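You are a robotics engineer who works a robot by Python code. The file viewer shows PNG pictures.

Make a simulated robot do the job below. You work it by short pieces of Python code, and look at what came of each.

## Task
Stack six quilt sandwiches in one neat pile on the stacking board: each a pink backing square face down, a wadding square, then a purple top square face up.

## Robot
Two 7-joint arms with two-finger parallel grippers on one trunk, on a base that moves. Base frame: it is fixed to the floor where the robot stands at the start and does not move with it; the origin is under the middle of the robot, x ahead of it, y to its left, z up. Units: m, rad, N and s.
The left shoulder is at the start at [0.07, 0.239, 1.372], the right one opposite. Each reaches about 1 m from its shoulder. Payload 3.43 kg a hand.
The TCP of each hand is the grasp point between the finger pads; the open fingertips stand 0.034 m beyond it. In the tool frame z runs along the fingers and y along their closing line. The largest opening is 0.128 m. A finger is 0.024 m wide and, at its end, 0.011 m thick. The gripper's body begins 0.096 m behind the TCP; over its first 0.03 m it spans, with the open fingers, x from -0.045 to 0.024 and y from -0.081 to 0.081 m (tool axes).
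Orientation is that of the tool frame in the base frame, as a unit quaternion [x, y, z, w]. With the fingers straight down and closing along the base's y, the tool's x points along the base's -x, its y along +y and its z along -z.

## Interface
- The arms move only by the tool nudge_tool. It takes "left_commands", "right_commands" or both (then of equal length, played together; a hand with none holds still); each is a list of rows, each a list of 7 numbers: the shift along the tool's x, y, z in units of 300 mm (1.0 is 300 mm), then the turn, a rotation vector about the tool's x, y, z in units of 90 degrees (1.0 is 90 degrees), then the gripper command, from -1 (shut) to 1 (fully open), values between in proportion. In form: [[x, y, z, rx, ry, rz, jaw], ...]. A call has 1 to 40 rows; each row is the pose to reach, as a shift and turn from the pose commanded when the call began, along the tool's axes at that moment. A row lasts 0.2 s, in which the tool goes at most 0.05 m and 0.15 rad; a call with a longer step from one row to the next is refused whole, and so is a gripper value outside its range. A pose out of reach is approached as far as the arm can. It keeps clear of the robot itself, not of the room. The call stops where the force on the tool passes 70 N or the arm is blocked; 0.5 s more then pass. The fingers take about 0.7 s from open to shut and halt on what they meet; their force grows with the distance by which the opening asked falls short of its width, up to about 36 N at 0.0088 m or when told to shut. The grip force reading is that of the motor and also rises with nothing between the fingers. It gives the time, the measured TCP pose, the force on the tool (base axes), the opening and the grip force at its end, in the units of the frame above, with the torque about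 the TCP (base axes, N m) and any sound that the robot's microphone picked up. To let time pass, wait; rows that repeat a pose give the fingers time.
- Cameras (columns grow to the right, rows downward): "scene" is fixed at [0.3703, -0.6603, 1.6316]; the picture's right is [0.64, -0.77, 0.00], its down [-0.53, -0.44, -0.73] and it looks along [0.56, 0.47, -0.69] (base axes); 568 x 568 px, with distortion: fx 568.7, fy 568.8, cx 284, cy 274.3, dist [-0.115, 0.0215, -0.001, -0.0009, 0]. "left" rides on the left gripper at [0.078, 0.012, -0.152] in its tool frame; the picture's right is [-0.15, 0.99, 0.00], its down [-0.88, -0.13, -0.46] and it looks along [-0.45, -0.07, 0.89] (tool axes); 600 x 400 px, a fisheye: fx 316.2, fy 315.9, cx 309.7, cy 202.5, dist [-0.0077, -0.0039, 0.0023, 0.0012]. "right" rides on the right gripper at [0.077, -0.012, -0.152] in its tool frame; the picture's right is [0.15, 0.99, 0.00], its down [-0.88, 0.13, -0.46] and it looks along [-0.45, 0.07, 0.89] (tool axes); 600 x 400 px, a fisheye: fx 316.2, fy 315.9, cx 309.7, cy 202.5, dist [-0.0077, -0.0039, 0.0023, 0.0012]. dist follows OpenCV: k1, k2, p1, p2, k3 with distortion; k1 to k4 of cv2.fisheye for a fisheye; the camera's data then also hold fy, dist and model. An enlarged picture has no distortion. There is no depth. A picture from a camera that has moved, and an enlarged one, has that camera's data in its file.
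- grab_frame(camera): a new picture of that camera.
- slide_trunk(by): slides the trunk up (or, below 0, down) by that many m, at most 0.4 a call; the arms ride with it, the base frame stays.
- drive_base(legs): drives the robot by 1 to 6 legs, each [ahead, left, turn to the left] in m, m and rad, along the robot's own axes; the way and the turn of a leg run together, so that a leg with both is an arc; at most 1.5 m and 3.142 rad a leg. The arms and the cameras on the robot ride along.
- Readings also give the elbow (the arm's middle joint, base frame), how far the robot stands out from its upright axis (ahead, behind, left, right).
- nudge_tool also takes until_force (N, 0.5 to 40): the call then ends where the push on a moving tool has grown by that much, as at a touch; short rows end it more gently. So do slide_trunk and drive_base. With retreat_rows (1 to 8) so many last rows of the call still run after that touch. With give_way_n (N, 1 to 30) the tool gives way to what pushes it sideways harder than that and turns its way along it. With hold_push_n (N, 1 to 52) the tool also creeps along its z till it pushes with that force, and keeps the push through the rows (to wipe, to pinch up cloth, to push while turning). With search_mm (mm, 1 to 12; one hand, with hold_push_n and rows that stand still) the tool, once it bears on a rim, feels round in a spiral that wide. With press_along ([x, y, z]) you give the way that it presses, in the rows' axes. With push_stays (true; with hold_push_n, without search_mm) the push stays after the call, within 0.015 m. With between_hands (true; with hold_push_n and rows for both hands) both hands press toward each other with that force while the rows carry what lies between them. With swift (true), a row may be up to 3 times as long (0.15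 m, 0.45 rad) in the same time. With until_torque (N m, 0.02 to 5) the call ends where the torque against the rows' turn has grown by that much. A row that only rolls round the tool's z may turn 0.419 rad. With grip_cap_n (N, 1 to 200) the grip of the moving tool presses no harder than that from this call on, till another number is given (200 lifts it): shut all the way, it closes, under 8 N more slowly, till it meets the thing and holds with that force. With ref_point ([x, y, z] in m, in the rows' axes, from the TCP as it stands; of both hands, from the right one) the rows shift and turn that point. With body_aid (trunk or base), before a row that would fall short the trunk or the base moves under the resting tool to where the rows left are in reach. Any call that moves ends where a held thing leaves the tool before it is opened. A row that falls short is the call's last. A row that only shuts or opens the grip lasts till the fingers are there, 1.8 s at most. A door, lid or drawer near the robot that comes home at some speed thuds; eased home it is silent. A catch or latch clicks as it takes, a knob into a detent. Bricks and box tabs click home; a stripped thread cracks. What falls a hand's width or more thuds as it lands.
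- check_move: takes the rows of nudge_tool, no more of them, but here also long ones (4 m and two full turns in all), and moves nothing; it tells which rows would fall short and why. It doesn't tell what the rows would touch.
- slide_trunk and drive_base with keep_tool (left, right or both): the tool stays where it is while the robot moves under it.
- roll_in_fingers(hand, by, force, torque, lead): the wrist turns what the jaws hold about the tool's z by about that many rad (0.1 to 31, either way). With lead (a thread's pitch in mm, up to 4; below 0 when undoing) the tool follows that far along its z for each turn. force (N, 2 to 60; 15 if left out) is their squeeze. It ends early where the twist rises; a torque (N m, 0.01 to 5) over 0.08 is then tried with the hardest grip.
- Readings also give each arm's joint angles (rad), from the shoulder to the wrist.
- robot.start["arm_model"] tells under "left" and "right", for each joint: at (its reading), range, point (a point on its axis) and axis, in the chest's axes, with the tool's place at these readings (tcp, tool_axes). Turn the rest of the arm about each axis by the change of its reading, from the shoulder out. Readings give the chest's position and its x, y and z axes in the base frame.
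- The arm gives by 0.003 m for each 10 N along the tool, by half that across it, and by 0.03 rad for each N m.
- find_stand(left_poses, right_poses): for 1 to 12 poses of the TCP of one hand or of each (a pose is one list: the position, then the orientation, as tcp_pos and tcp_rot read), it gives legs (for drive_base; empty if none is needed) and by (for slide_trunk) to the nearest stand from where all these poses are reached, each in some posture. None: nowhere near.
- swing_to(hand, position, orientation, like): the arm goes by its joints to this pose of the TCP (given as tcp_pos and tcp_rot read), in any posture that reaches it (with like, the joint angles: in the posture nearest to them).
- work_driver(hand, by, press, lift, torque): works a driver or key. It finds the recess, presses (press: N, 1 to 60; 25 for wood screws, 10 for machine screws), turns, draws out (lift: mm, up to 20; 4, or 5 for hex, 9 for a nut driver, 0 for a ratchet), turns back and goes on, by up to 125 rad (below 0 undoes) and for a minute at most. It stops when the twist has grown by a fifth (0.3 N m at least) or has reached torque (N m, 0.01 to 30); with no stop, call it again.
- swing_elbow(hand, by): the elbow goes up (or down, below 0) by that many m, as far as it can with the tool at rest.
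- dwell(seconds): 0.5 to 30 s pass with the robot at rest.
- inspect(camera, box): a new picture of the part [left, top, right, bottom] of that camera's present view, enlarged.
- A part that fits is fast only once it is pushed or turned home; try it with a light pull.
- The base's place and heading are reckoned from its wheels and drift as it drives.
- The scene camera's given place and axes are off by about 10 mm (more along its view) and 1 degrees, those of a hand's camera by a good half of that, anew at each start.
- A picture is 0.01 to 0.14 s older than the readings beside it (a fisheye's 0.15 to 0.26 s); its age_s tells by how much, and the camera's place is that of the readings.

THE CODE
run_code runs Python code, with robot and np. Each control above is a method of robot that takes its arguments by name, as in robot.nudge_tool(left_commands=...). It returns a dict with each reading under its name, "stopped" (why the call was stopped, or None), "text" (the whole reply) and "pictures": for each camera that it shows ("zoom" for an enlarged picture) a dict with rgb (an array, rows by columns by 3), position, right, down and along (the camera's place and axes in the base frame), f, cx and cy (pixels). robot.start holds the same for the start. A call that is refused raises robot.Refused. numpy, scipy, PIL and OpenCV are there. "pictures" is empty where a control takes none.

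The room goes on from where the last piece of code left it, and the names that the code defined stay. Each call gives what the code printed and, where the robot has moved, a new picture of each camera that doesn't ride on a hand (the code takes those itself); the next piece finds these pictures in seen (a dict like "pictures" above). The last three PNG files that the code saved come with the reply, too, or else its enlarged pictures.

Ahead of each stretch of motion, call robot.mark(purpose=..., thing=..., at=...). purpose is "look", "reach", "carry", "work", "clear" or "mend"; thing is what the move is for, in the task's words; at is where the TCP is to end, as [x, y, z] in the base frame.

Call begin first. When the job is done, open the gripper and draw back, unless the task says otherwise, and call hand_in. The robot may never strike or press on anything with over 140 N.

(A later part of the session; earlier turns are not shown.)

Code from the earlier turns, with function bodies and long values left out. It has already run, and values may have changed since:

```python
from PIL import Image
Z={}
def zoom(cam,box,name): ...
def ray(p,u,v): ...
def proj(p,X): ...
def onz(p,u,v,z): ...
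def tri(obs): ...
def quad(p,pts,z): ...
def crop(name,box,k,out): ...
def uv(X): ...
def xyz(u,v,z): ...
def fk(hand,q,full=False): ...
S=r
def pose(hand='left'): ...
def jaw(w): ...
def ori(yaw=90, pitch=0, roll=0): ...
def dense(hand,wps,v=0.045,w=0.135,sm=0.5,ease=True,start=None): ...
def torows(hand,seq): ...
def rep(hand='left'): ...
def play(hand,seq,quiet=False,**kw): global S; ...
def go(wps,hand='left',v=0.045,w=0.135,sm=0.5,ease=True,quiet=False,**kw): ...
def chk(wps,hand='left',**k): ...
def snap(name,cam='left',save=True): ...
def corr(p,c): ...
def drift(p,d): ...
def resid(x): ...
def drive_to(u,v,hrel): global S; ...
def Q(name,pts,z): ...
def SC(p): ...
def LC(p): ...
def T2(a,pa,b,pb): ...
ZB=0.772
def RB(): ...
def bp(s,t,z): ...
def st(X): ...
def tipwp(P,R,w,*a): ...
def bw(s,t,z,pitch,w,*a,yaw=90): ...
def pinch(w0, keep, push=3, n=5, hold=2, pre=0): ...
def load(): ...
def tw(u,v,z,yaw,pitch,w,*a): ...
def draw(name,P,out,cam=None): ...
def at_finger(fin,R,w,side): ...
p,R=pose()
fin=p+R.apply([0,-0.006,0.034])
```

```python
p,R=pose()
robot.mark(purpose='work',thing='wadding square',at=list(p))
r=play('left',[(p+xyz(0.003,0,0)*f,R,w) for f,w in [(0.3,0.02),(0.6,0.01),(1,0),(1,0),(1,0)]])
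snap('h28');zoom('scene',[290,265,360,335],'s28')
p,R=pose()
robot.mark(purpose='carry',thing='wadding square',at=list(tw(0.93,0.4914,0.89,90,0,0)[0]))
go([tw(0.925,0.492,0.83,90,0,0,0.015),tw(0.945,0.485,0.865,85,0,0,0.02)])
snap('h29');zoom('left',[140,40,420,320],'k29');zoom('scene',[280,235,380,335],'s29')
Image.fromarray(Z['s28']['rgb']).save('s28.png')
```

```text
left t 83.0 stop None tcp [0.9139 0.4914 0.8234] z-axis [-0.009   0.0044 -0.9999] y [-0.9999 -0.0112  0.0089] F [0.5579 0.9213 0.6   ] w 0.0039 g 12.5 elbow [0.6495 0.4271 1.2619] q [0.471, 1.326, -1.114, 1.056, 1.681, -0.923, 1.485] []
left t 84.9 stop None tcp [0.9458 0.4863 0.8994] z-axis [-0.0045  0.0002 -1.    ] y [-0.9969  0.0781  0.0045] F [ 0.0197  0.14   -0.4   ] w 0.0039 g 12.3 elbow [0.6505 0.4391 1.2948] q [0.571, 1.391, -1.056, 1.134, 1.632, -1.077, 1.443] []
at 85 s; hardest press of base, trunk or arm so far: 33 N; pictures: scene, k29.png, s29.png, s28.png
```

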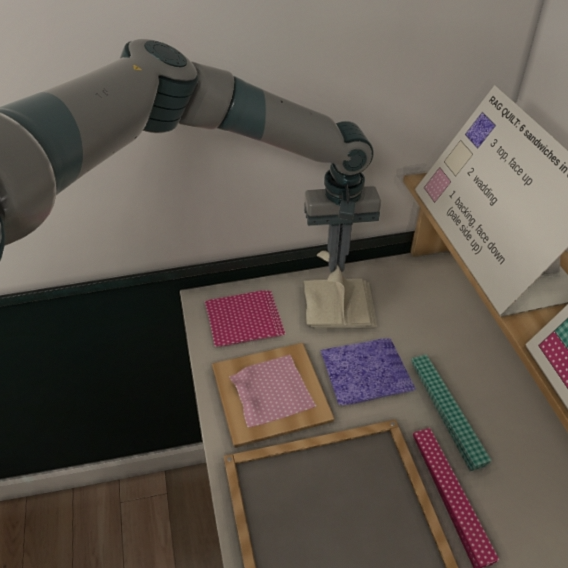

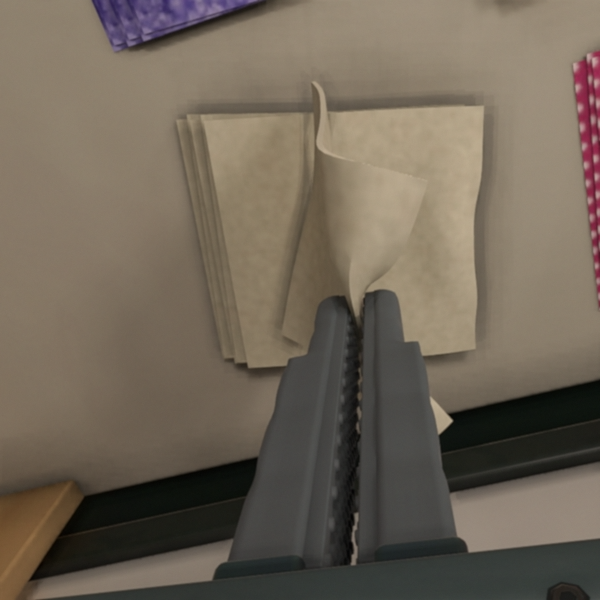

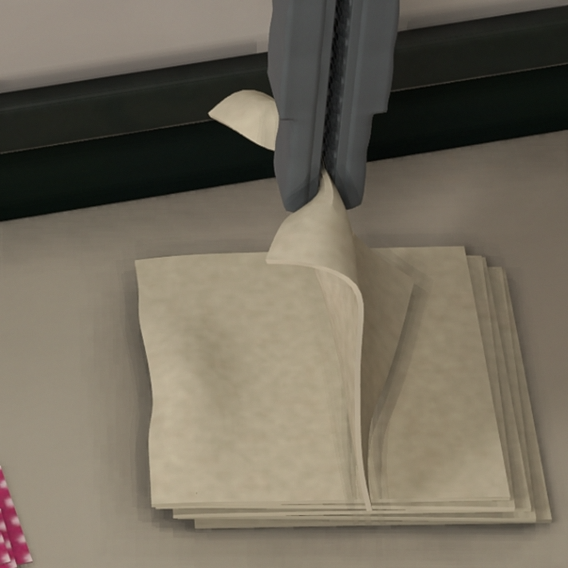

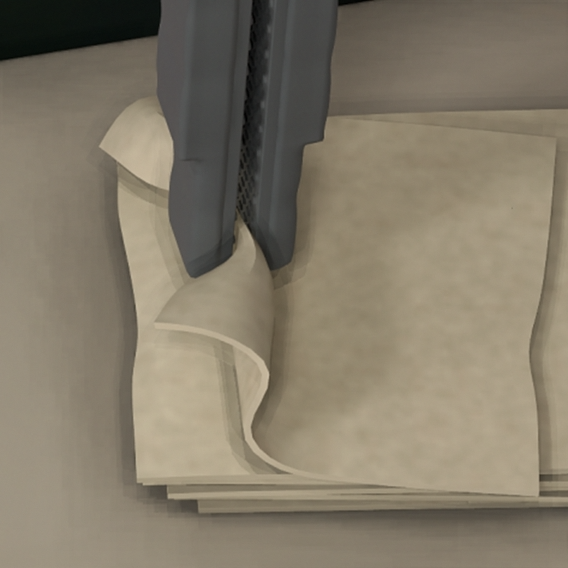

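```python
robot.mark(purpose='carry',thing='wadding square',at=list(bw(-0.035,0,ZB+0.01,0,0)[0]))
go([tw(0.945,0.47,0.895,88,0,0,0.025),bw(0.066,0,ZB+0.122,0,0,yaw=94)],v=0.035)
snap('h30');zoom('left',[200,40,420,260],'k30');zoom('scene',[245,290,365,410],'s30')
```

```text
left t 87.3 stop None tcp [0.8432 0.3001 0.9264] z-axis [ 0.0063 -0.0004 -1.    ] y [-0.9883 -0.1521 -0.0062] F [ 0.5394  0.2812 -0.5   ] w 0.0039 g 12.5 elbow [0.6087 0.4588 1.3523] q [0.469, 1.566, -1.091, 1.95, 1.3, -0.995, 2.456] []
at 88 s; hardest press of base, trunk or arm so far: 33 N; pictures: scene, h30.png, k30.png, s30.png
```

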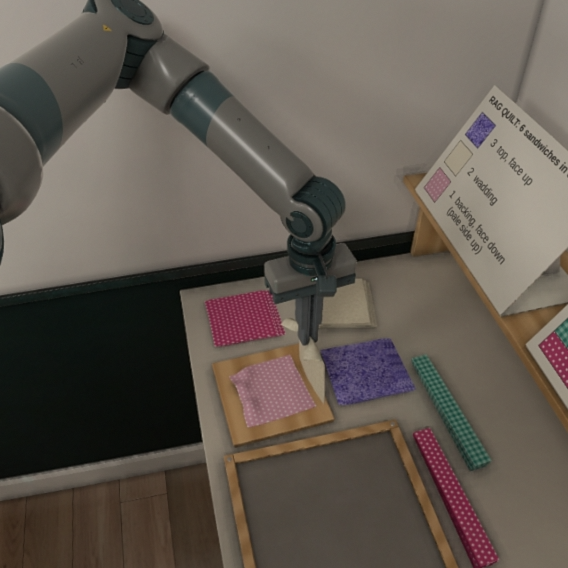

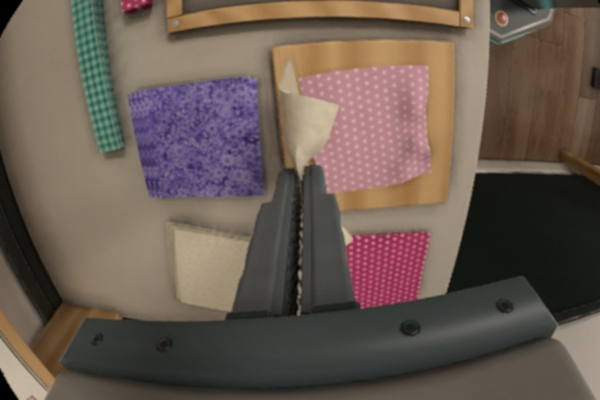

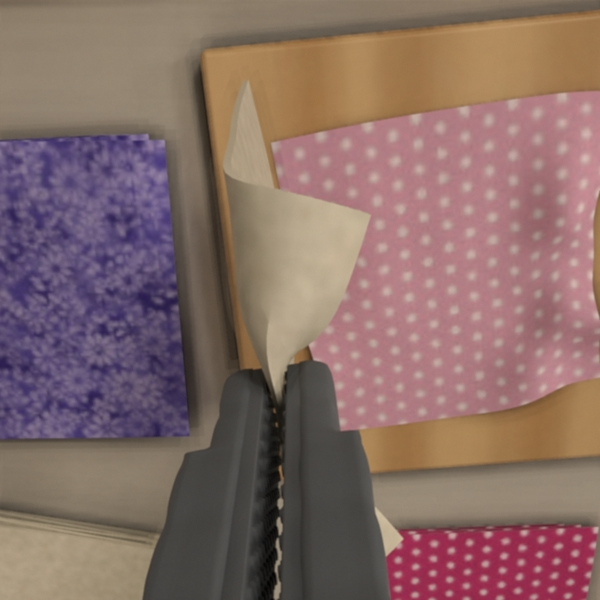

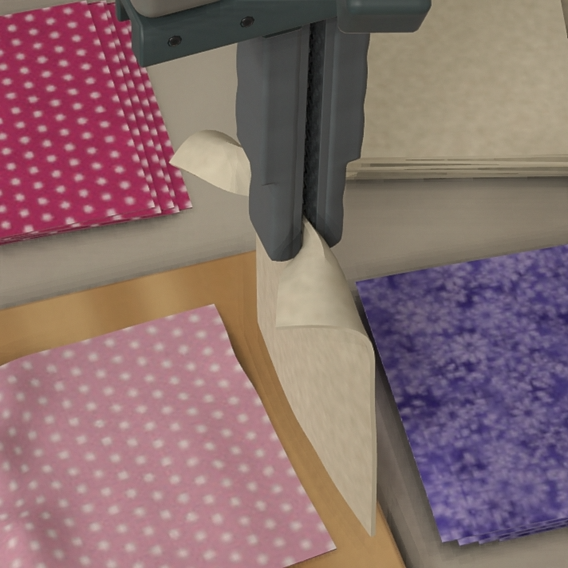

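```python
A=T2('s30',(372,538),'k30',(247,80));print(st(A))
def on_ray_at(name,px,A,dist=0.127):
    o,d=ray((SC if name[0]=='s' else LC)(Z[name]),*px);b=(o-A)@d;c=(o-A)@(o-A)-dist**2;disc=b*b-c
    return [st(o+d*(-b+sg*np.sqrt(max(disc,0)))) for sg in (1,-1)]
print(on_ray_at('s30',(259,322),A))
print(st(T2('s30',(277,326),'k30',(371,215))),st(T2('s30',(170,163),'k30',(403,540))))
```

```text
[0.8585 0.2227 0.8092] [0.0, 0.0]
[ 0.0727 -0.0774  0.8092]
[array([0.0704, 0.0467, 0.7825]), array([ 0.0328, -0.0611,  0.9287])]
[0.8261 0.2479 0.909 ] [0.0007, 0.0007]
[0.8091 0.3481 0.8856] [0.0011, 0.0011]
[ 0.0426 -0.0495  0.909 ] [0.0347 0.0519 0.8856]
at 88 s; hardest press of base, trunk or arm so far: 33 N; pictures: none, as the robot has not moved
```

```python
def bw2(s,t,z,yaw,pitch,roll,w,*a): return tipwp(bp(s,t,z),RB()*ori(yaw,pitch,roll),w,*a)
Z0=0.775
wps=[bw2(0.058,-0.005,Z0+0.106,95,0,11,0)]
go(wps,v=0.014)
snap('h31');zoom('left',[200,40,420,260],'k31');zoom('scene',[245,290,365,410],'s31')
```

```text
left t 88.8 stop None tcp [0.838  0.2867 0.9143] z-axis [-0.0177  0.1949 -0.9807] y [-0.9843 -0.1759 -0.0172] F [-0.6215  0.6586  0.    ] w 0.0039 g 12.9 elbow [0.6285 0.4483 1.3154] q [0.489, 1.459, -1.082, 2.012, 1.077, -1.258, 2.681] []
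at 89 s; hardest press of base, trunk or arm so far: 33 N; pictures: scene, h31.png, k31.png, s31.png
```

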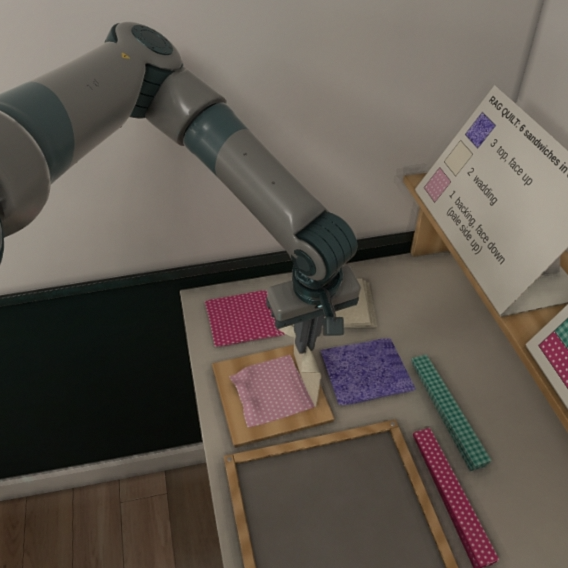

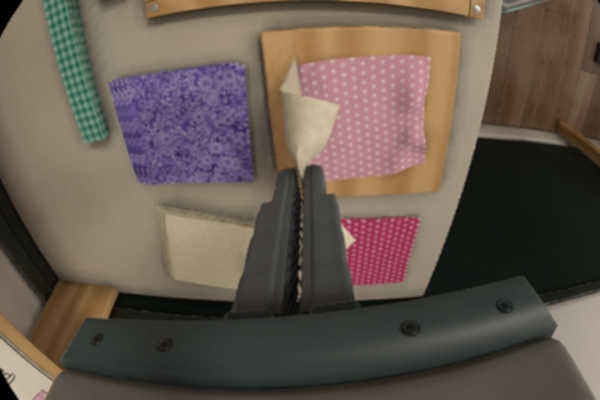

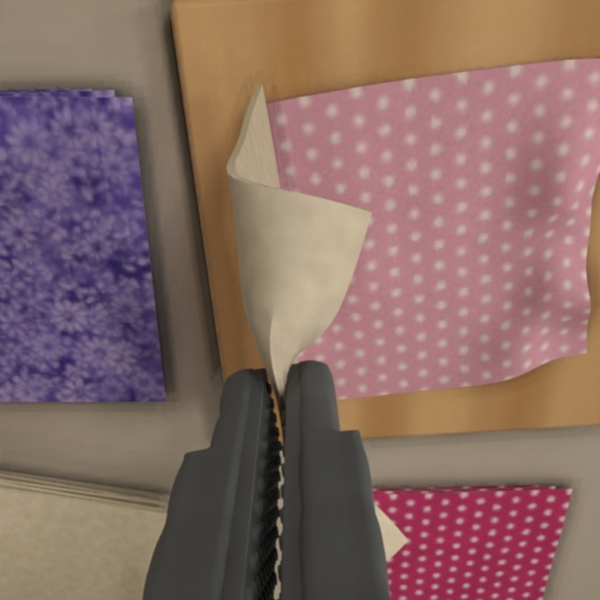

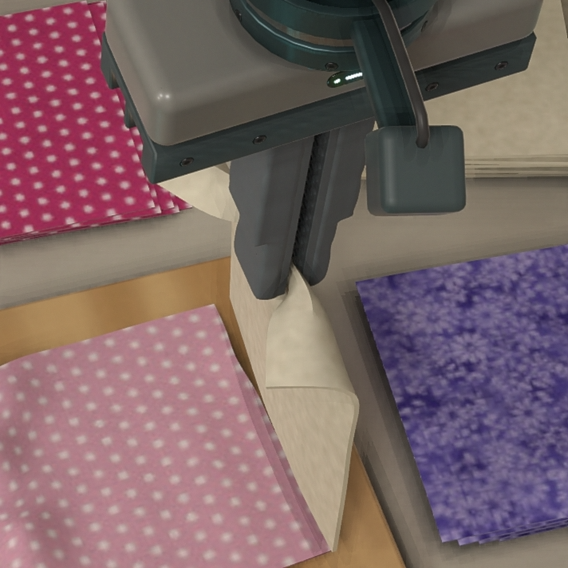

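```python
A=T2('s31',(332,553),'k31',(261,82));print(st(A),on_ray_at('s31',(232,299),A)[0])
def drape_pts(sf,t,L,Z0,sg=-1):
    return [(sf+sg*0.015,t,Z0+L-0.006),(sf+sg*0.040,t,Z0+L-0.028),(sf+sg*0.066,t,Z0+L-0.052),(sf+sg*(L-0.009),t,Z0+0.024),(sf+sg*L,t,Z0+0.007)]
pts=drape_pts(0.0635,-0.004,0.098,Z0)
go([bw2(*q,94,0,9,0) for q in pts[:3]],v=0.016)
snap('h32');zoom('left',[160,40,420,300],'k32');zoom('scene',[215,320,335,440],'s32')
```

```text
[0.8481 0.2366 0.782 ] [0.0001, 0.0001]
[ 0.0636 -0.0627  0.782 ] [0.0647 0.0643 0.778 ]
left t 90.7 stop None tcp [0.7752 0.2825 0.8551] z-axis [-0.0194  0.1541 -0.9879] y [-0.9879 -0.1548 -0.0048] F [0.0197 0.14   1.    ] w 0.0039 g 12.8 elbow [0.617  0.4504 1.3044] q [0.342, 1.463, -1.169, 2.049, 0.932, -1.066, 2.791] []
at 91 s; hardest press of base, trunk or arm so far: 33 N; pictures: scene, h32.png, k32.png, s32.png
```

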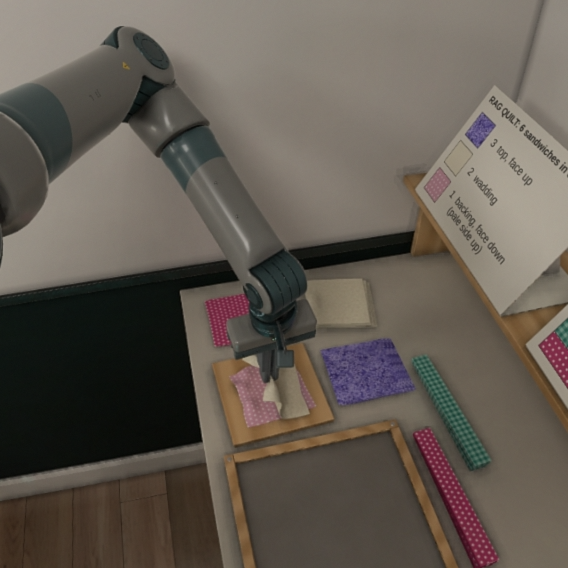

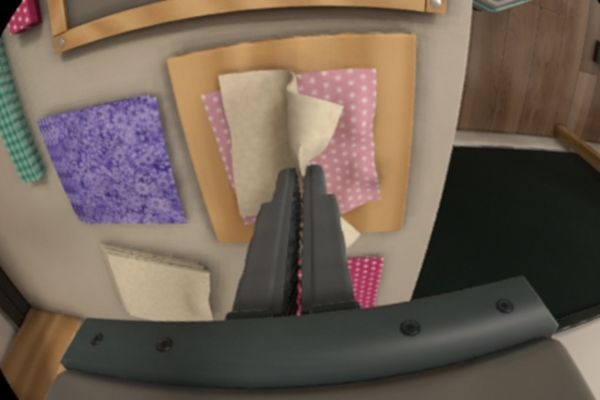

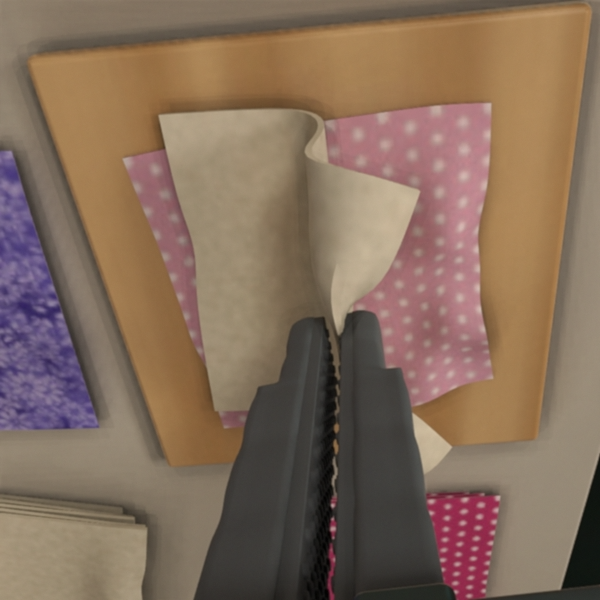

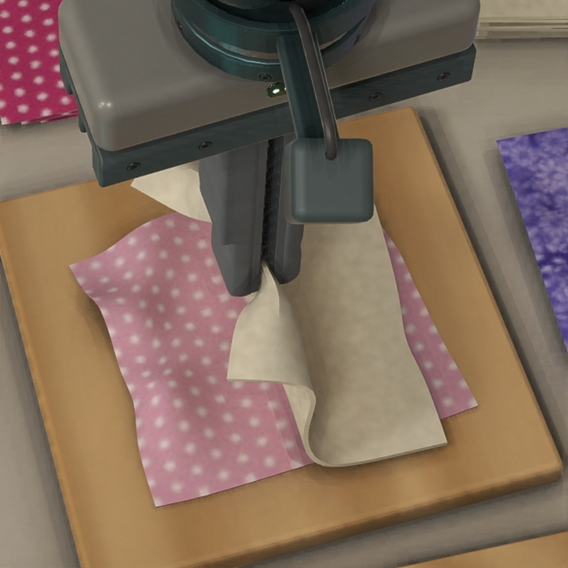

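```python
print(st(T2('s32',(446,443),'k32',(159,114))))
print(st(np.array([onz(LC(Z['k32']),*q,0.777) for q in [(159,114),(194,255),(214,410),(300,110)]])))
print(st(np.array([onz(LC(Z['k32']),*q,0.774) for q in [(122,157),(223,428),(493,378),(491,103)]])))
```

```text
[0.8353 0.2277 0.7769] [0.0006, 0.0006]
[ 0.0501 -0.0704  0.7769]
[[ 0.0494 -0.0705  0.777 ]
 [ 0.0493 -0.0207  0.777 ]
 [ 0.0573  0.0531  0.777 ]
 [ 0.0031 -0.068   0.777 ]]
[[ 0.0666 -0.0573  0.774 ]
 [ 0.0563  0.0662  0.774 ]
 [-0.0673  0.049   0.774 ]
 [-0.0603 -0.0643  0.774 ]]
at 91 s; hardest press of base, trunk or arm so far: 33 N; pictures: none, as the robot has not moved
```

```python
robot.mark(purpose='mend',thing='wadding square',at=list(bw2(0.008,0.003,Z0+0.046,98,0,9,0)[0]))
wps=[bw2(0.03,-0.002,Z0+0.085,96,0,10,0),bw2(0.060,0.002,Z0+0.107,98,0,11,0),bw2(0.060,0.002,Z0+0.097,98,0,11,0,0.01),bw2(0.054,0.003,Z0+0.086,98,0,11,0,0.012),bw2(0.034,0.003,Z0+0.067,98,0,10,0),bw2(0.008,0.003,Z0+0.045,98,0,9,0)]
chk(wps,v=0.016)
go(wps,v=0.016)
snap('h33');zoom('left',[160,40,420,300],'k33');zoom('scene',[215,320,335,440],'s33')
```

```text
every row is in reach
left t 93.7 stop None tcp [0.7882 0.29   0.854 ] z-axis [-0.0113  0.1568 -0.9876] y [-0.9732 -0.2285 -0.0251] F [-0.5405  0.2188  1.1   ] w 0.0039 g 13.0 elbow [0.6226 0.4505 1.3062] q [0.332, 1.456, -1.136, 2.011, 0.951, -1.065, 2.826] []
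at 94 s; hardest press of base, trunk or arm so far: 33 N; pictures: scene, h33.png, k33.png, s33.png
```

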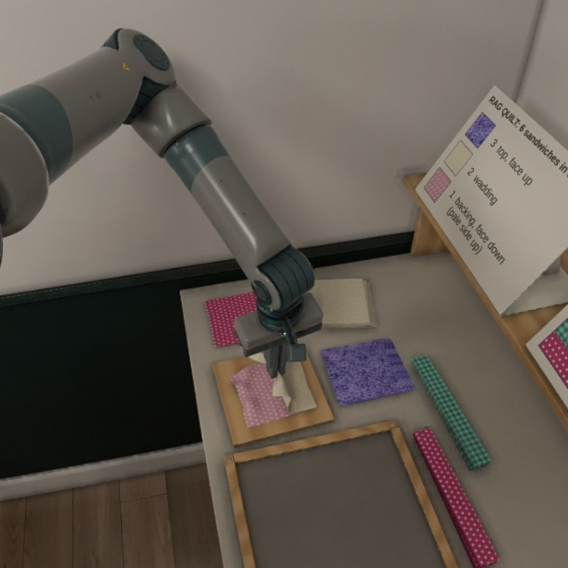

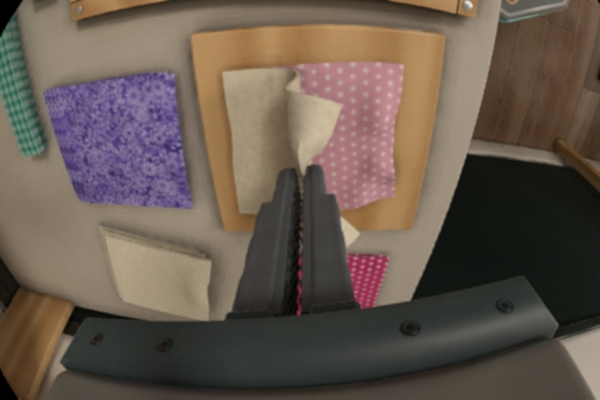

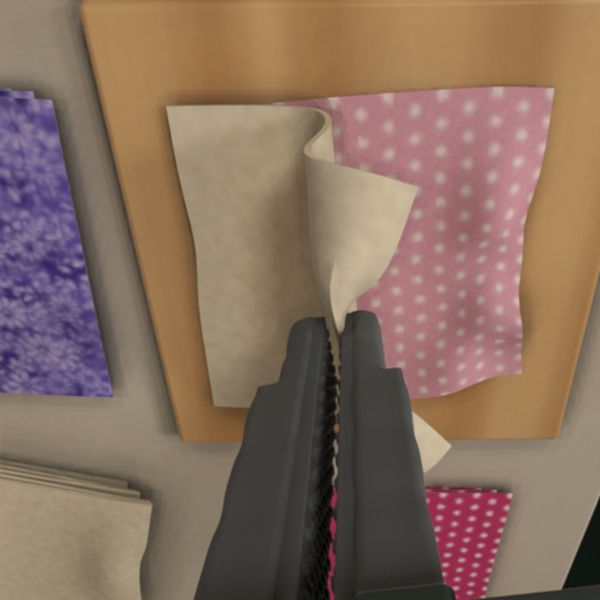

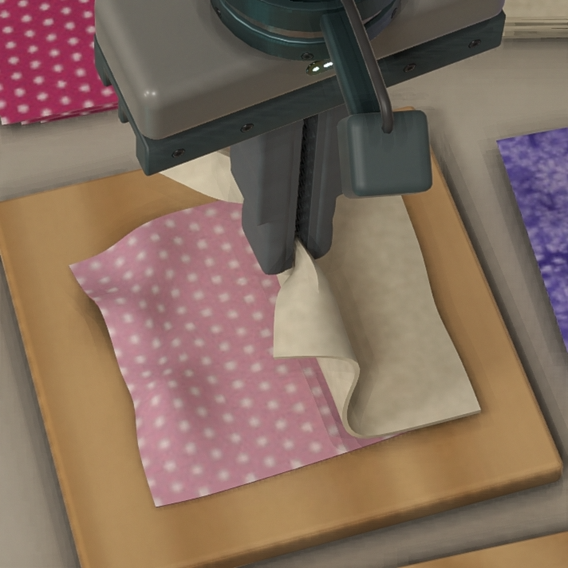

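```python
print(st(np.array([onz(LC(Z['k33']),*q,0.777) for q in [(167,105),(196,255),(214,406),(300,106)]])))
go([bw2(-0.016,0.003,Z0+0.025,97,0,6,0),bw2(-0.032,0.003,Z0+0.009,96,0,3,0)],v=0.016)
snap('h34');zoom('left',[140,40,420,320],'k34');zoom('scene',[205,320,335,450],'s34')
```

```text
[[ 0.0673 -0.0617  0.777 ]
 [ 0.066  -0.0091  0.777 ]
 [ 0.0691  0.0633  0.777 ]
 [ 0.0239 -0.0611  0.777 ]]
left t 95.2 stop None tcp [0.7483 0.2927 0.8183] z-axis [-0.0029  0.0482 -0.9988] y [-0.9819 -0.1892 -0.0063] F [ 0.6204 -0.1586  1.1   ] w 0.004 g 13.5 elbow [0.6059 0.4535 1.3129] q [0.227, 1.478, -1.196, 1.983, 0.908, -0.815, 2.806] []
at 95 s; hardest press of base, trunk or arm so far: 33 N; pictures: scene, h34.png, k34.png, s34.png
```

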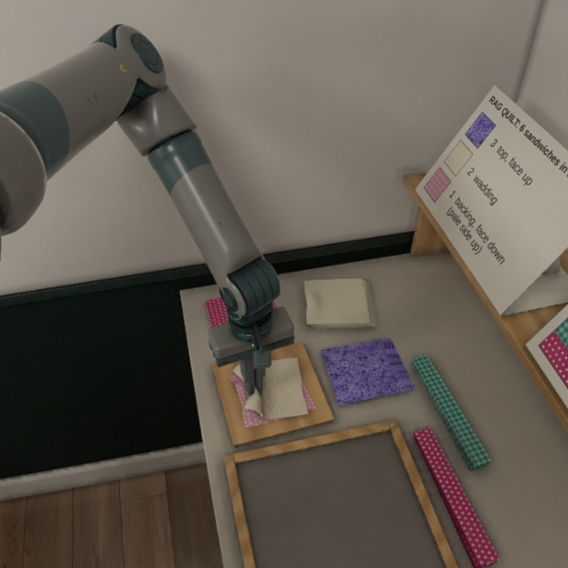

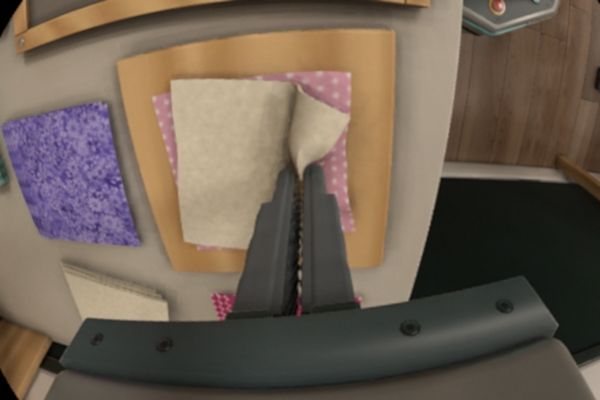

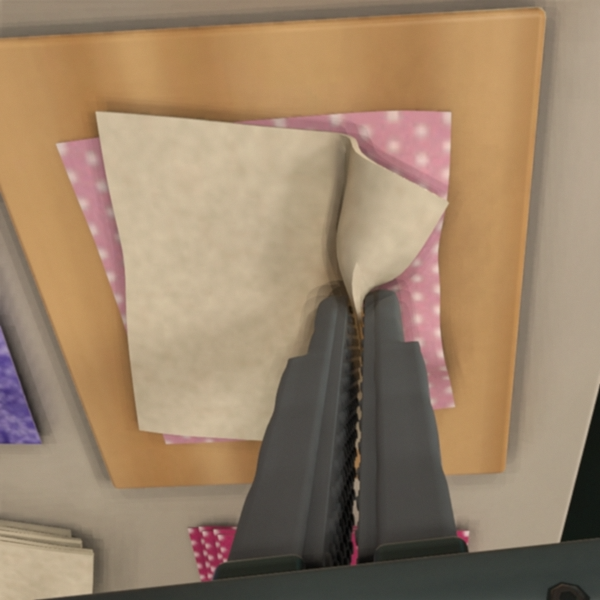

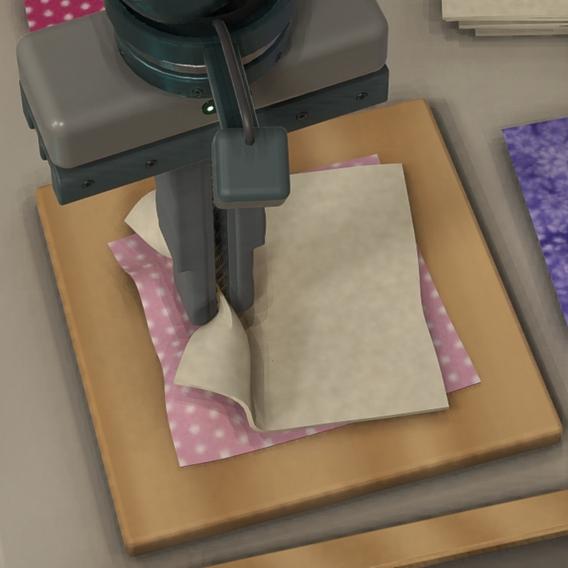

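```python
P=st(np.array([onz(LC(Z['k34']),*q,0.777) for q in [(96,112),(125,285),(139,430),(340,133)]]));print(P)
print(st(np.array([onz(LC(Z['k34']),*q,0.774) for q in [(56,143),(165,443),(455,406),(451,112)]])))
wps=[bw2(-0.030,-0.002,Z0+0.011,98,0,12,0)]
chk(wps)
go(wps,v=0.008,w=0.06)
snap('h35');zoom('left',[140,40,420,320],'k35');zoom('scene',[205,320,335,450],'s35')
```

```text
[[ 0.0505 -0.0691  0.777 ]
 [ 0.0571 -0.0112  0.777 ]
 [ 0.0688  0.0543  0.777 ]
 [-0.0253 -0.0594  0.777 ]]
[[ 0.0677 -0.0603  0.774 ]
 [ 0.061   0.0641  0.774 ]
 [-0.0652  0.0505  0.774 ]
 [-0.0608 -0.0636  0.774 ]]
every row is in reach
left t 97.2 stop None tcp [0.751  0.2818 0.8186] z-axis [-0.022   0.2088 -0.9777] y [-0.9732 -0.2282 -0.0268] F [ 0.6828 -1.2385  1.7   ] w 0.0039 g 12.4 elbow [0.6232 0.446  1.28  ] q [0.347, 1.401, -1.271, 2.033, 0.799, -1.086, 2.971] []
at 97 s; hardest press of base, trunk or arm so far: 33 N; pictures: scene, h35.png, k35.png, s35.png
```

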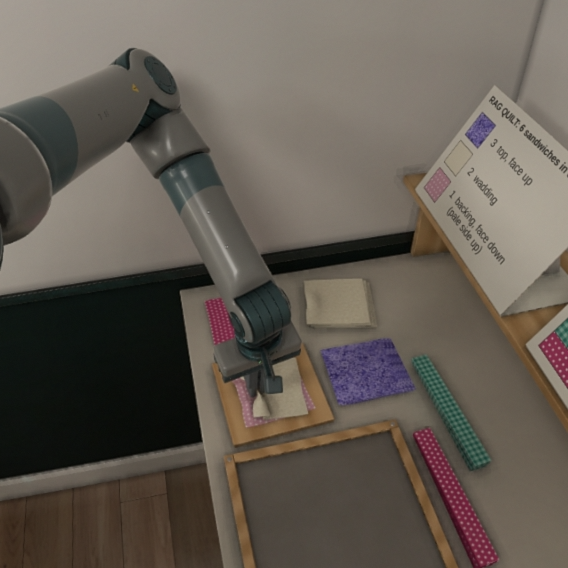

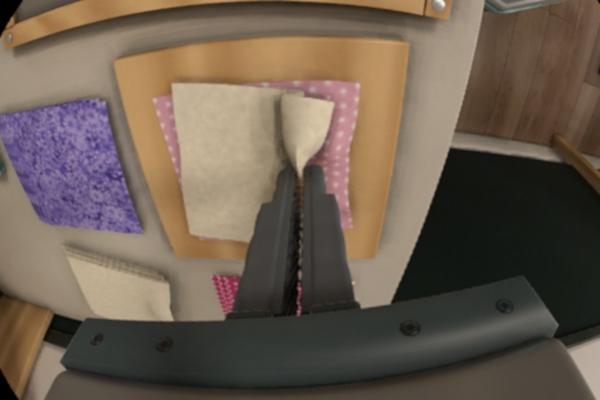

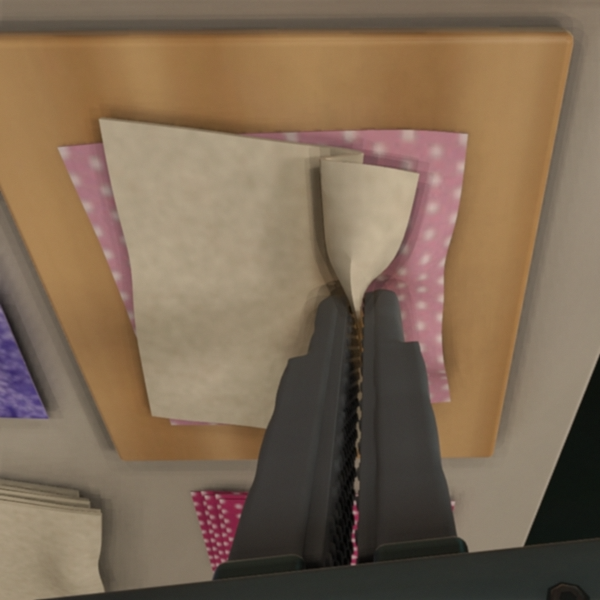

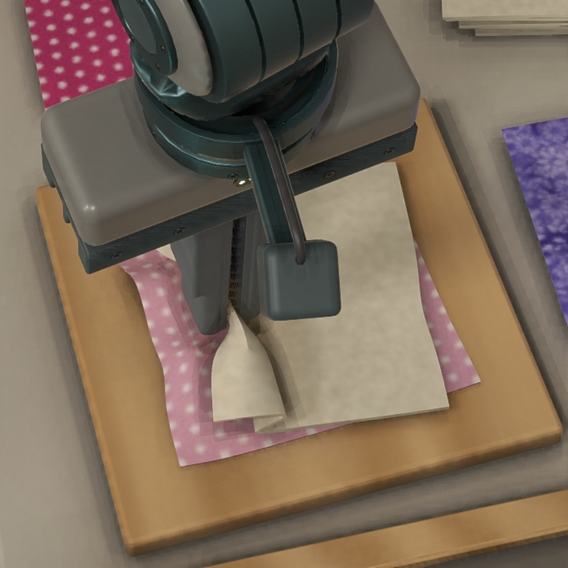

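```python
robot.mark(purpose='mend',thing='wadding square',at=list(bw2(-0.012,0.003,Z0+0.024,98,0,10,0)[0]))
wps=[bw2(-0.005,0.0,Z0+0.045,98,0,11,0),bw2(0.03,0.0,Z0+0.087,98,0,11,0),bw2(0.058,0.002,Z0+0.107,99,0,11,0),bw2(0.058,0.002,Z0+0.097,99,0,11,0,0.01),bw2(0.052,0.003,Z0+0.086,99,0,11,0,0.012),bw2(0.032,0.003,Z0+0.067,99,0,10,0),bw2(0.007,0.003,Z0+0.044,99,0,10,0),bw2(-0.010,0.002,Z0+0.025,98,0,10,0)]
chk(wps,v=0.018)
go(wps,v=0.018)
snap('h36');zoom('left',[140,40,420,320],'k36');zoom('scene',[205,320,335,450],'s36')
```

```text
every row is in reach
left t 101.0 stop None tcp [0.7677 0.2896 0.8324] z-axis [-0.016   0.1713 -0.9851] y [-0.9749 -0.2215 -0.0227] F [-0.3774 -1.1609  0.9   ] w 0.0039 g 12.7 elbow [0.6198 0.4499 1.2942] q [0.337, 1.438, -1.22, 2.018, 0.871, -1.038, 2.892] []
at 101 s; hardest press of base, trunk or arm so far: 33 N; pictures: scene, h36.png, k36.png, s36.png
```

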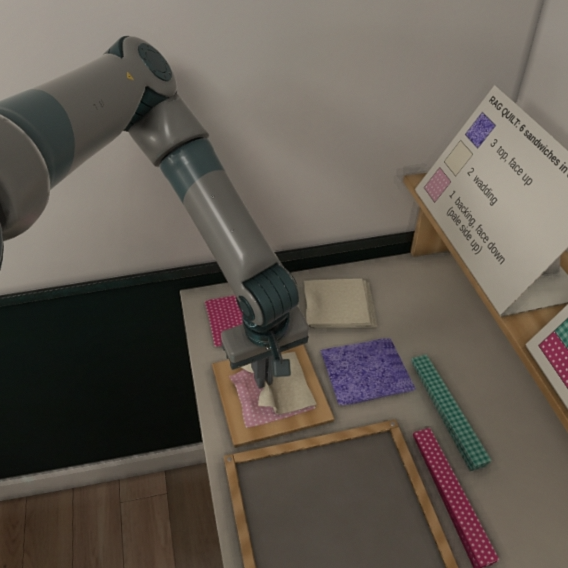

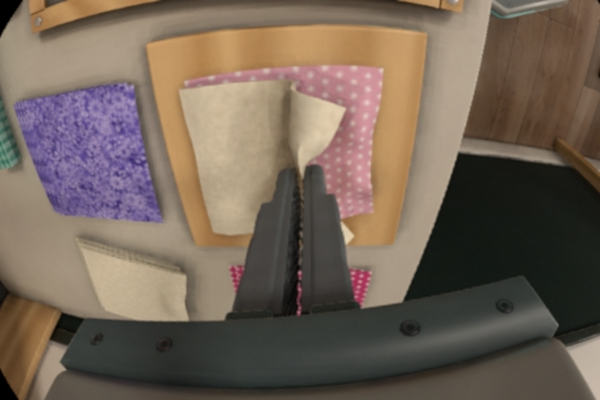

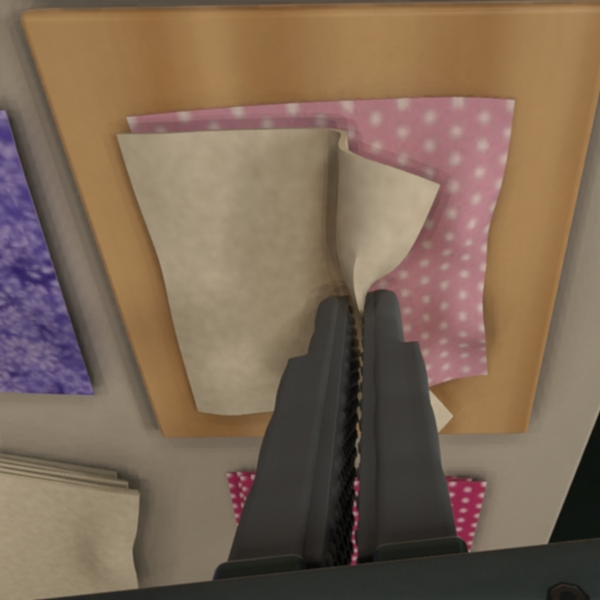

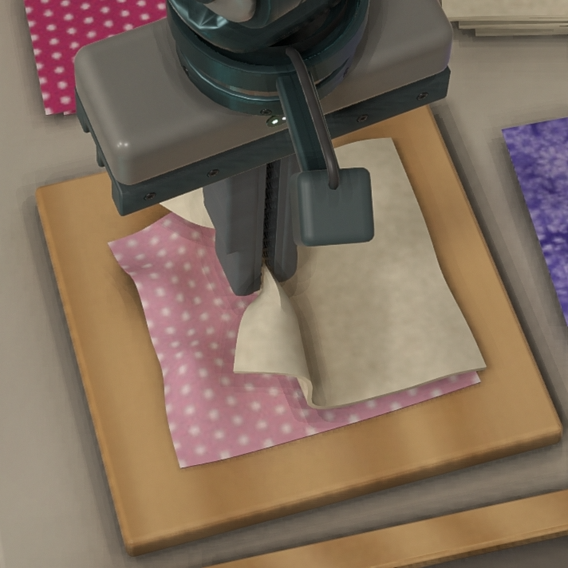

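```python
P=st(np.array([onz(LC(Z['k36']),*q,0.777) for q in [(118,134),(158,265),(197,411),(335,128)]]));print(P)
go([bw2(-0.017,-0.003,Z0+0.018,98,0,9,0)],v=0.01)
robot.mark(purpose='clear',thing='wadding square',at=list(bw2(-0.04,0,Z0+0.06,92,0,0,0.05)[0]))
go([bw2(-0.032,-0.003,Z0+0.020,98,0,9,0.036,0.006),bw2(-0.04,0,Z0+0.06,92,0,0,0.05,0.02)])
snap('h37');zoom('left',[140,40,420,320],'k37');zoom('scene',[205,320,335,450],'s37')
```

```text
[[ 0.0688 -0.0556  0.777 ]
 [ 0.0674 -0.0074  0.777 ]
 [ 0.0679  0.0682  0.777 ]
 [-0.0029 -0.0566  0.777 ]]
left t 102.0 stop None tcp [0.7636 0.2831 0.8267] z-axis [-0.0074  0.1597 -0.9871] y [-0.9751 -0.2201 -0.0283] F [ 1.0231 -1.3577 -0.1   ] w 0.0039 g 12.8 elbow [0.6172 0.4464 1.2922] q [0.326, 1.429, -1.223, 2.021, 0.852, -1.023, 2.908] []
left t 103.8 stop None tcp [0.7408 0.2912 0.87  ] z-axis [-0.0037  0.0016 -1.    ] y [-0.992  -0.1263  0.0035] F [-0.4005  0.1991  0.3   ] w 0.0495 g 0.2 elbow [0.5976 0.4633 1.3604] q [0.29, 1.606, -1.234, 2.098, 0.997, -0.773, 2.714] []
at 104 s; hardest press of base, trunk or arm so far: 33 N; pictures: scene, h37.png, k37.png, s37.png
```

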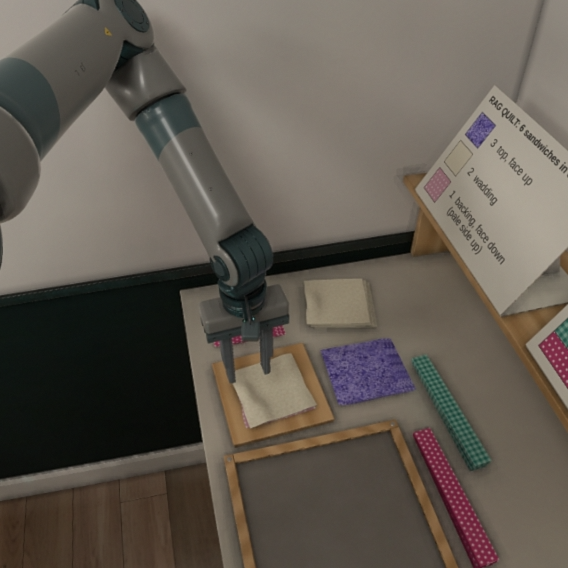

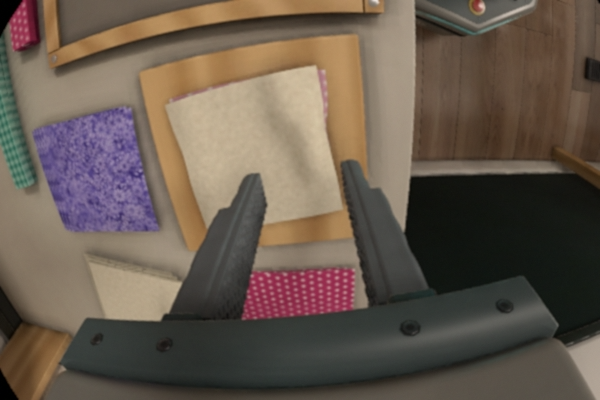

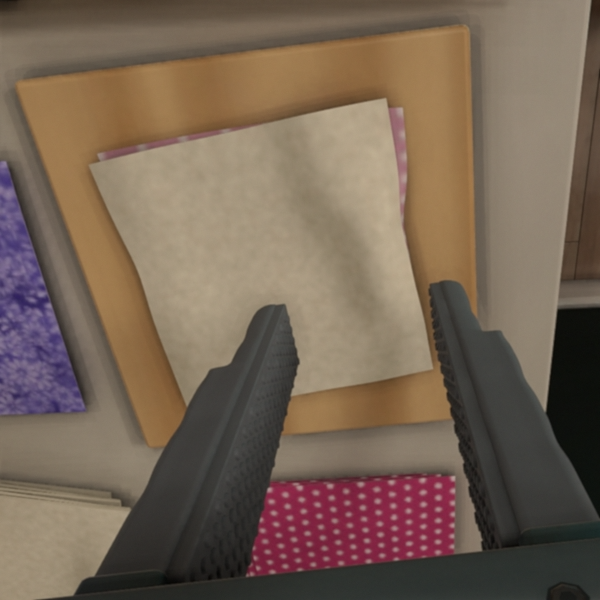

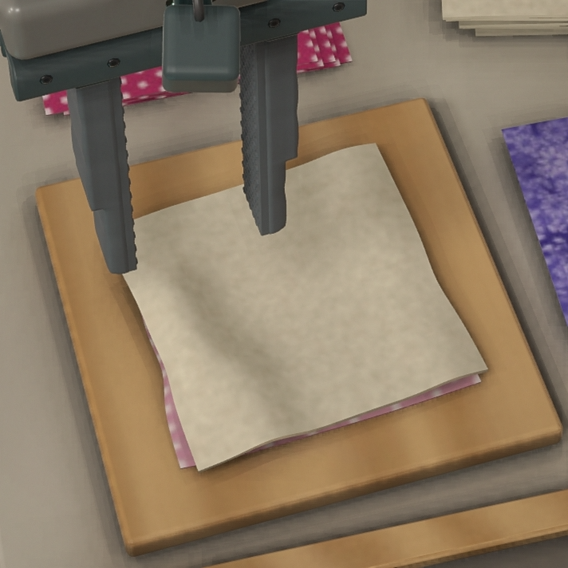

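```python
P=st(np.array([onz(LC(Z['k37']),*q,0.777) for q in [(89,165),(186,403),(433,370),(386,98)]]));print(P,P.mean(0))
robot.mark(purpose='reach',thing='purple top square',at=list(tw(1.0005,0.3073,0.767,90.6,0,0.038)[0]))
go([tw(0.96,0.305,0.82,91,0,0.038),tw(1.0005,0.3073,0.784,90.6,0,0.038)],v=0.04)
snap('h38');zoom('left',[200,40,480,320],'k38');zoom('scene',[205,320,335,450],'s38');zoom('left',[220,60,320,200],'k38b')
```

```text
[[ 0.0728 -0.0575  0.777 ]
 [ 0.0634  0.0615  0.777 ]
 [-0.0644  0.0568  0.777 ]
 [-0.0535 -0.069   0.777 ]] [ 0.0046 -0.002   0.777 ]
left t 106.8 stop None tcp [0.998  0.3047 0.8152] z-axis [ 0.0036 -0.0062 -1.    ] y [-0.9999 -0.013  -0.0035] F [ 0.8009 -0.3982  0.6   ] w 0.0382 g 0.0 elbow [0.7033 0.3755 1.2099] q [0.635, 1.112, -1.066, 1.227, 1.328, -1.103, 1.918] []
at 107 s; hardest press of base, trunk or arm so far: 33 N; pictures: scene, k38.png, s38.png, k38b.png
```

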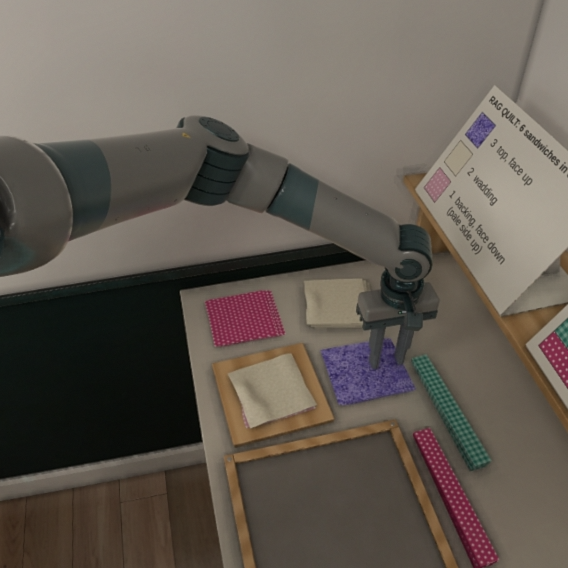

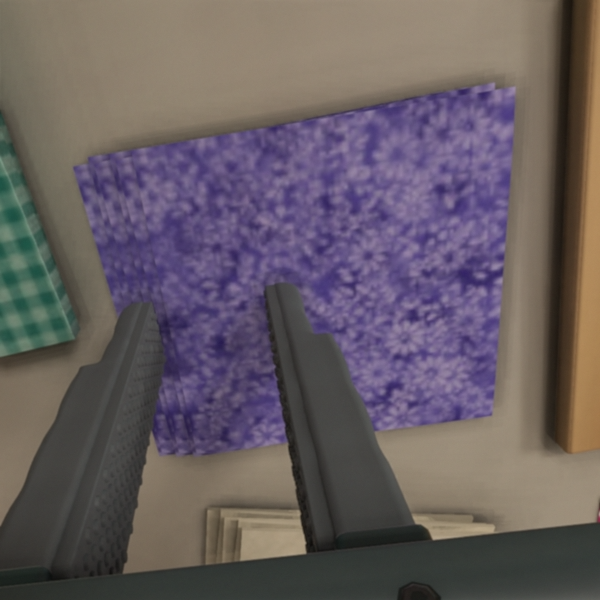

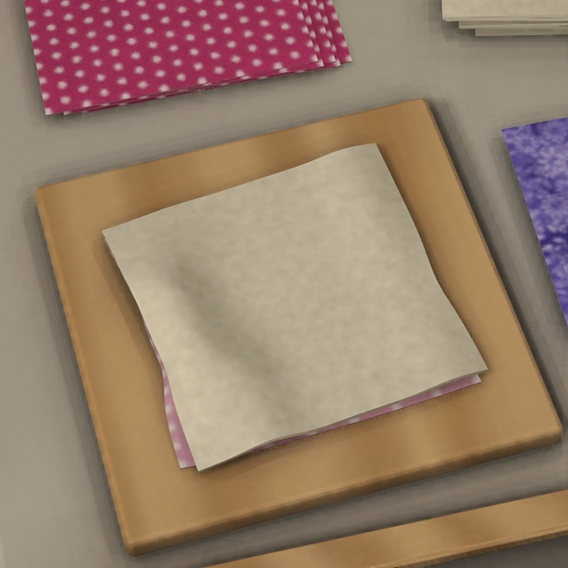

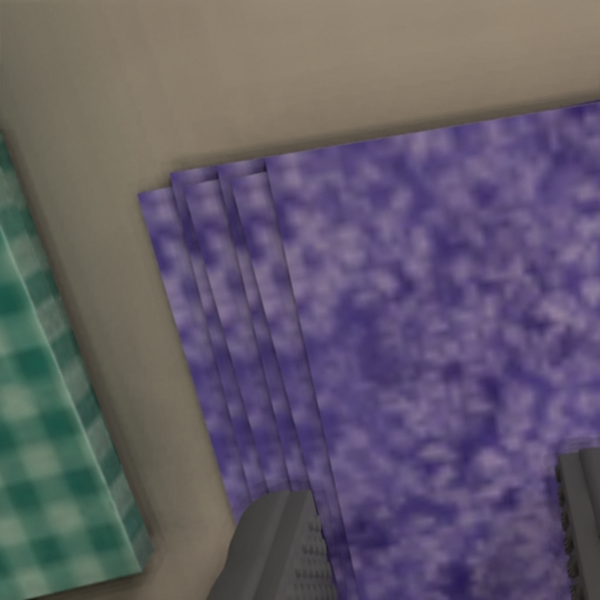

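```python
def tool_pt(name,px,zt=0.034):
    o,d=ray(LC(Z[name]),*px);p,R=pose();o=R.inv().apply(o-p);d=R.inv().apply(d);return o+d*(zt-o[2])/d[2]
print(tool_pt('k38b',(310,489)),tool_pt('k38b',(558,453)),S['left_width'])
F=Q('k38b',[(265,156),(354,590)],0.7675);N=Q('k38',[(516,88),(493,415)],0.7675)
```

```text
[ 0.0087 -0.0222  0.034 ] [0.0088 0.0187 0.034 ] 0.0382
k38b [[1.0193, 0.2459, 0.7675], [1.0189, 0.3217, 0.7675]]
k38 [[0.8912, 0.2444, 0.7675], [0.8885, 0.372, 0.7675]]
at 107 s; hardest press of base, trunk or arm so far: 33 N; pictures: none, as the robot has not moved
```

```python
go([tw(0.9993,0.309,0.7675,90.7,0,0.038)],v=0.012)
p,R=pose();tgt=tw(0.9993,0.309,0,90.7,0,0.038)[0];tgt[2]=p[2]
r=play('left',[(tgt,ori(90.7),0.038)]*5,hold_push_n=4);load()
snap('h39');zoom('left',[230,115,350,235],'k39');zoom('scene',[355,335,425,405],'s39')
```

```text
left t 107.8 stop None tcp [1.0001 0.3107 0.8019] z-axis [-0.0072  0.0035 -1.    ] y [-0.9999 -0.0103  0.0071] F [ 0.7002 -0.0984  0.2   ] w 0.0382 g 0.1 elbow [0.7058 0.3662 1.2038] q [0.634, 1.089, -1.068, 1.178, 1.325, -1.1, 1.89] []
left t 109.0 stop None tcp [0.9997 0.3084 0.7987] z-axis [ 0.  0. -1.] y [-0.9999 -0.0112  0.    ] F [-0.5197 -0.1412  4.7   ] w 0.0382 g 0.4 elbow [0.7075 0.3677 1.1985] q [0.627, 1.084, -1.066, 1.175, 1.323, -1.086, 1.892] []
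F tool [-0.2088 -0.1319 -1.32  ] T tool [-0.0801  0.0093  0.01  ] load centre y 0.06406817806467228 x 0.012412039878498522 tip [ 0.2209 -0.0046  0.7647]
at 109 s; hardest press of base, trunk or arm so far: 33 N; pictures: scene, h39.png, k39.png, s39.png
```

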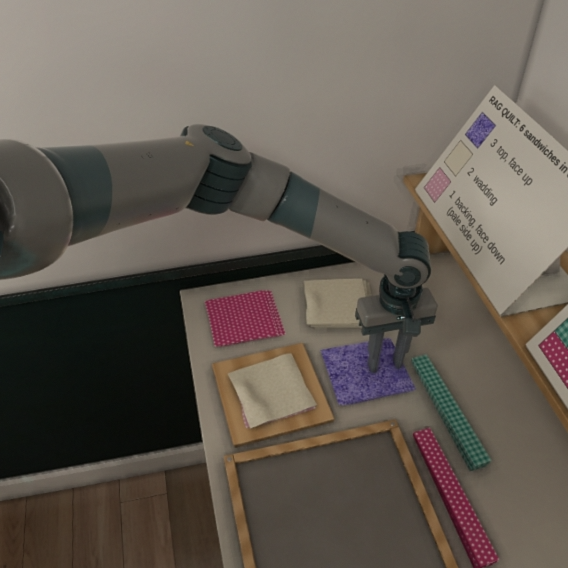

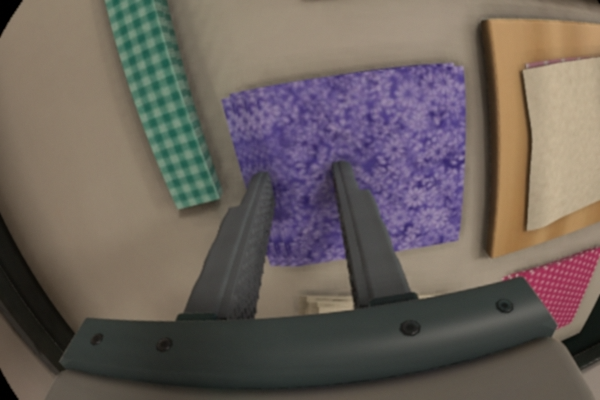

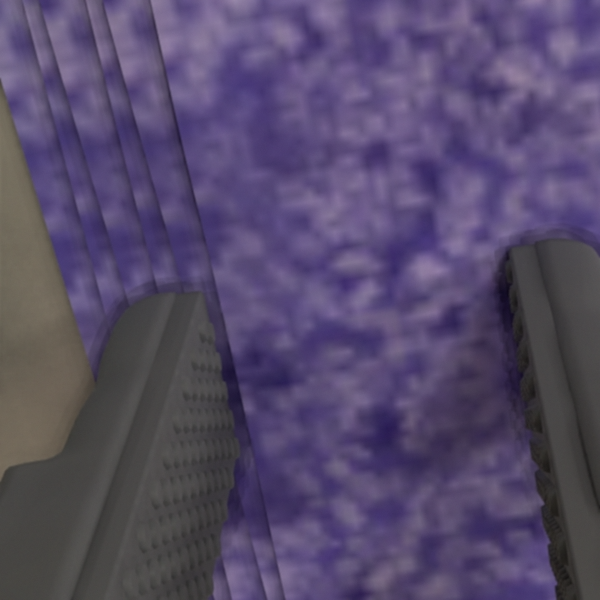

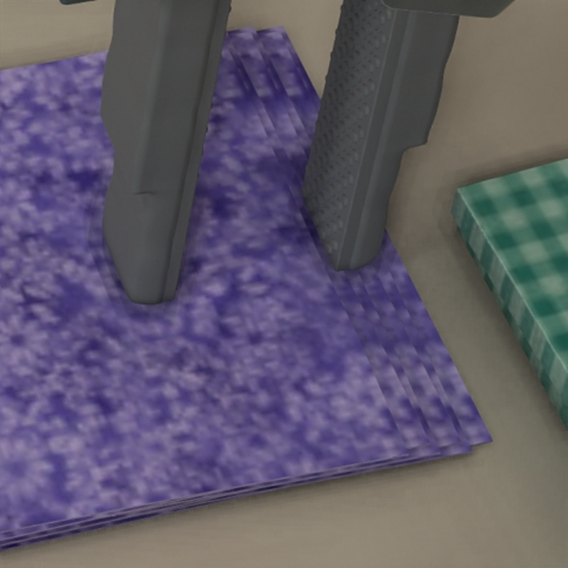

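```python
robot.mark(purpose='work',thing='purple top square',at=list(tw(1.018,0.309,0.765,90.7,0,0)[0]))
r=pinch(0.038,-1,3.5,n=7,hold=1);load()
snap('h40');zoom('left',[200,50,450,300],'k40');zoom('scene',[325,325,425,425],'s40')
```

```text
left t 110.9 stop None tcp [1.0168 0.3105 0.7983] z-axis [ 0.0009 -0.0027 -1.    ] y [-0.9999 -0.0112 -0.0009] F [-0.6192 -0.3414  4.5   ] w 0.0018 g 35.6 elbow [0.7189 0.3548 1.1928] q [0.66, 1.044, -1.058, 1.091, 1.33, -1.107, 1.836] []
F tool [ 0.3465  0.619  -4.4996] T tool [-0.05   -0.0004 -0.0001] load centre y 0.00643392172952707 x -0.0027179348417629102 tip [ 0.2382 -0.0041  0.7643]
at 111 s; hardest press of base, trunk or arm so far: 33 N; pictures: scene, h40.png, k40.png, s40.png
```

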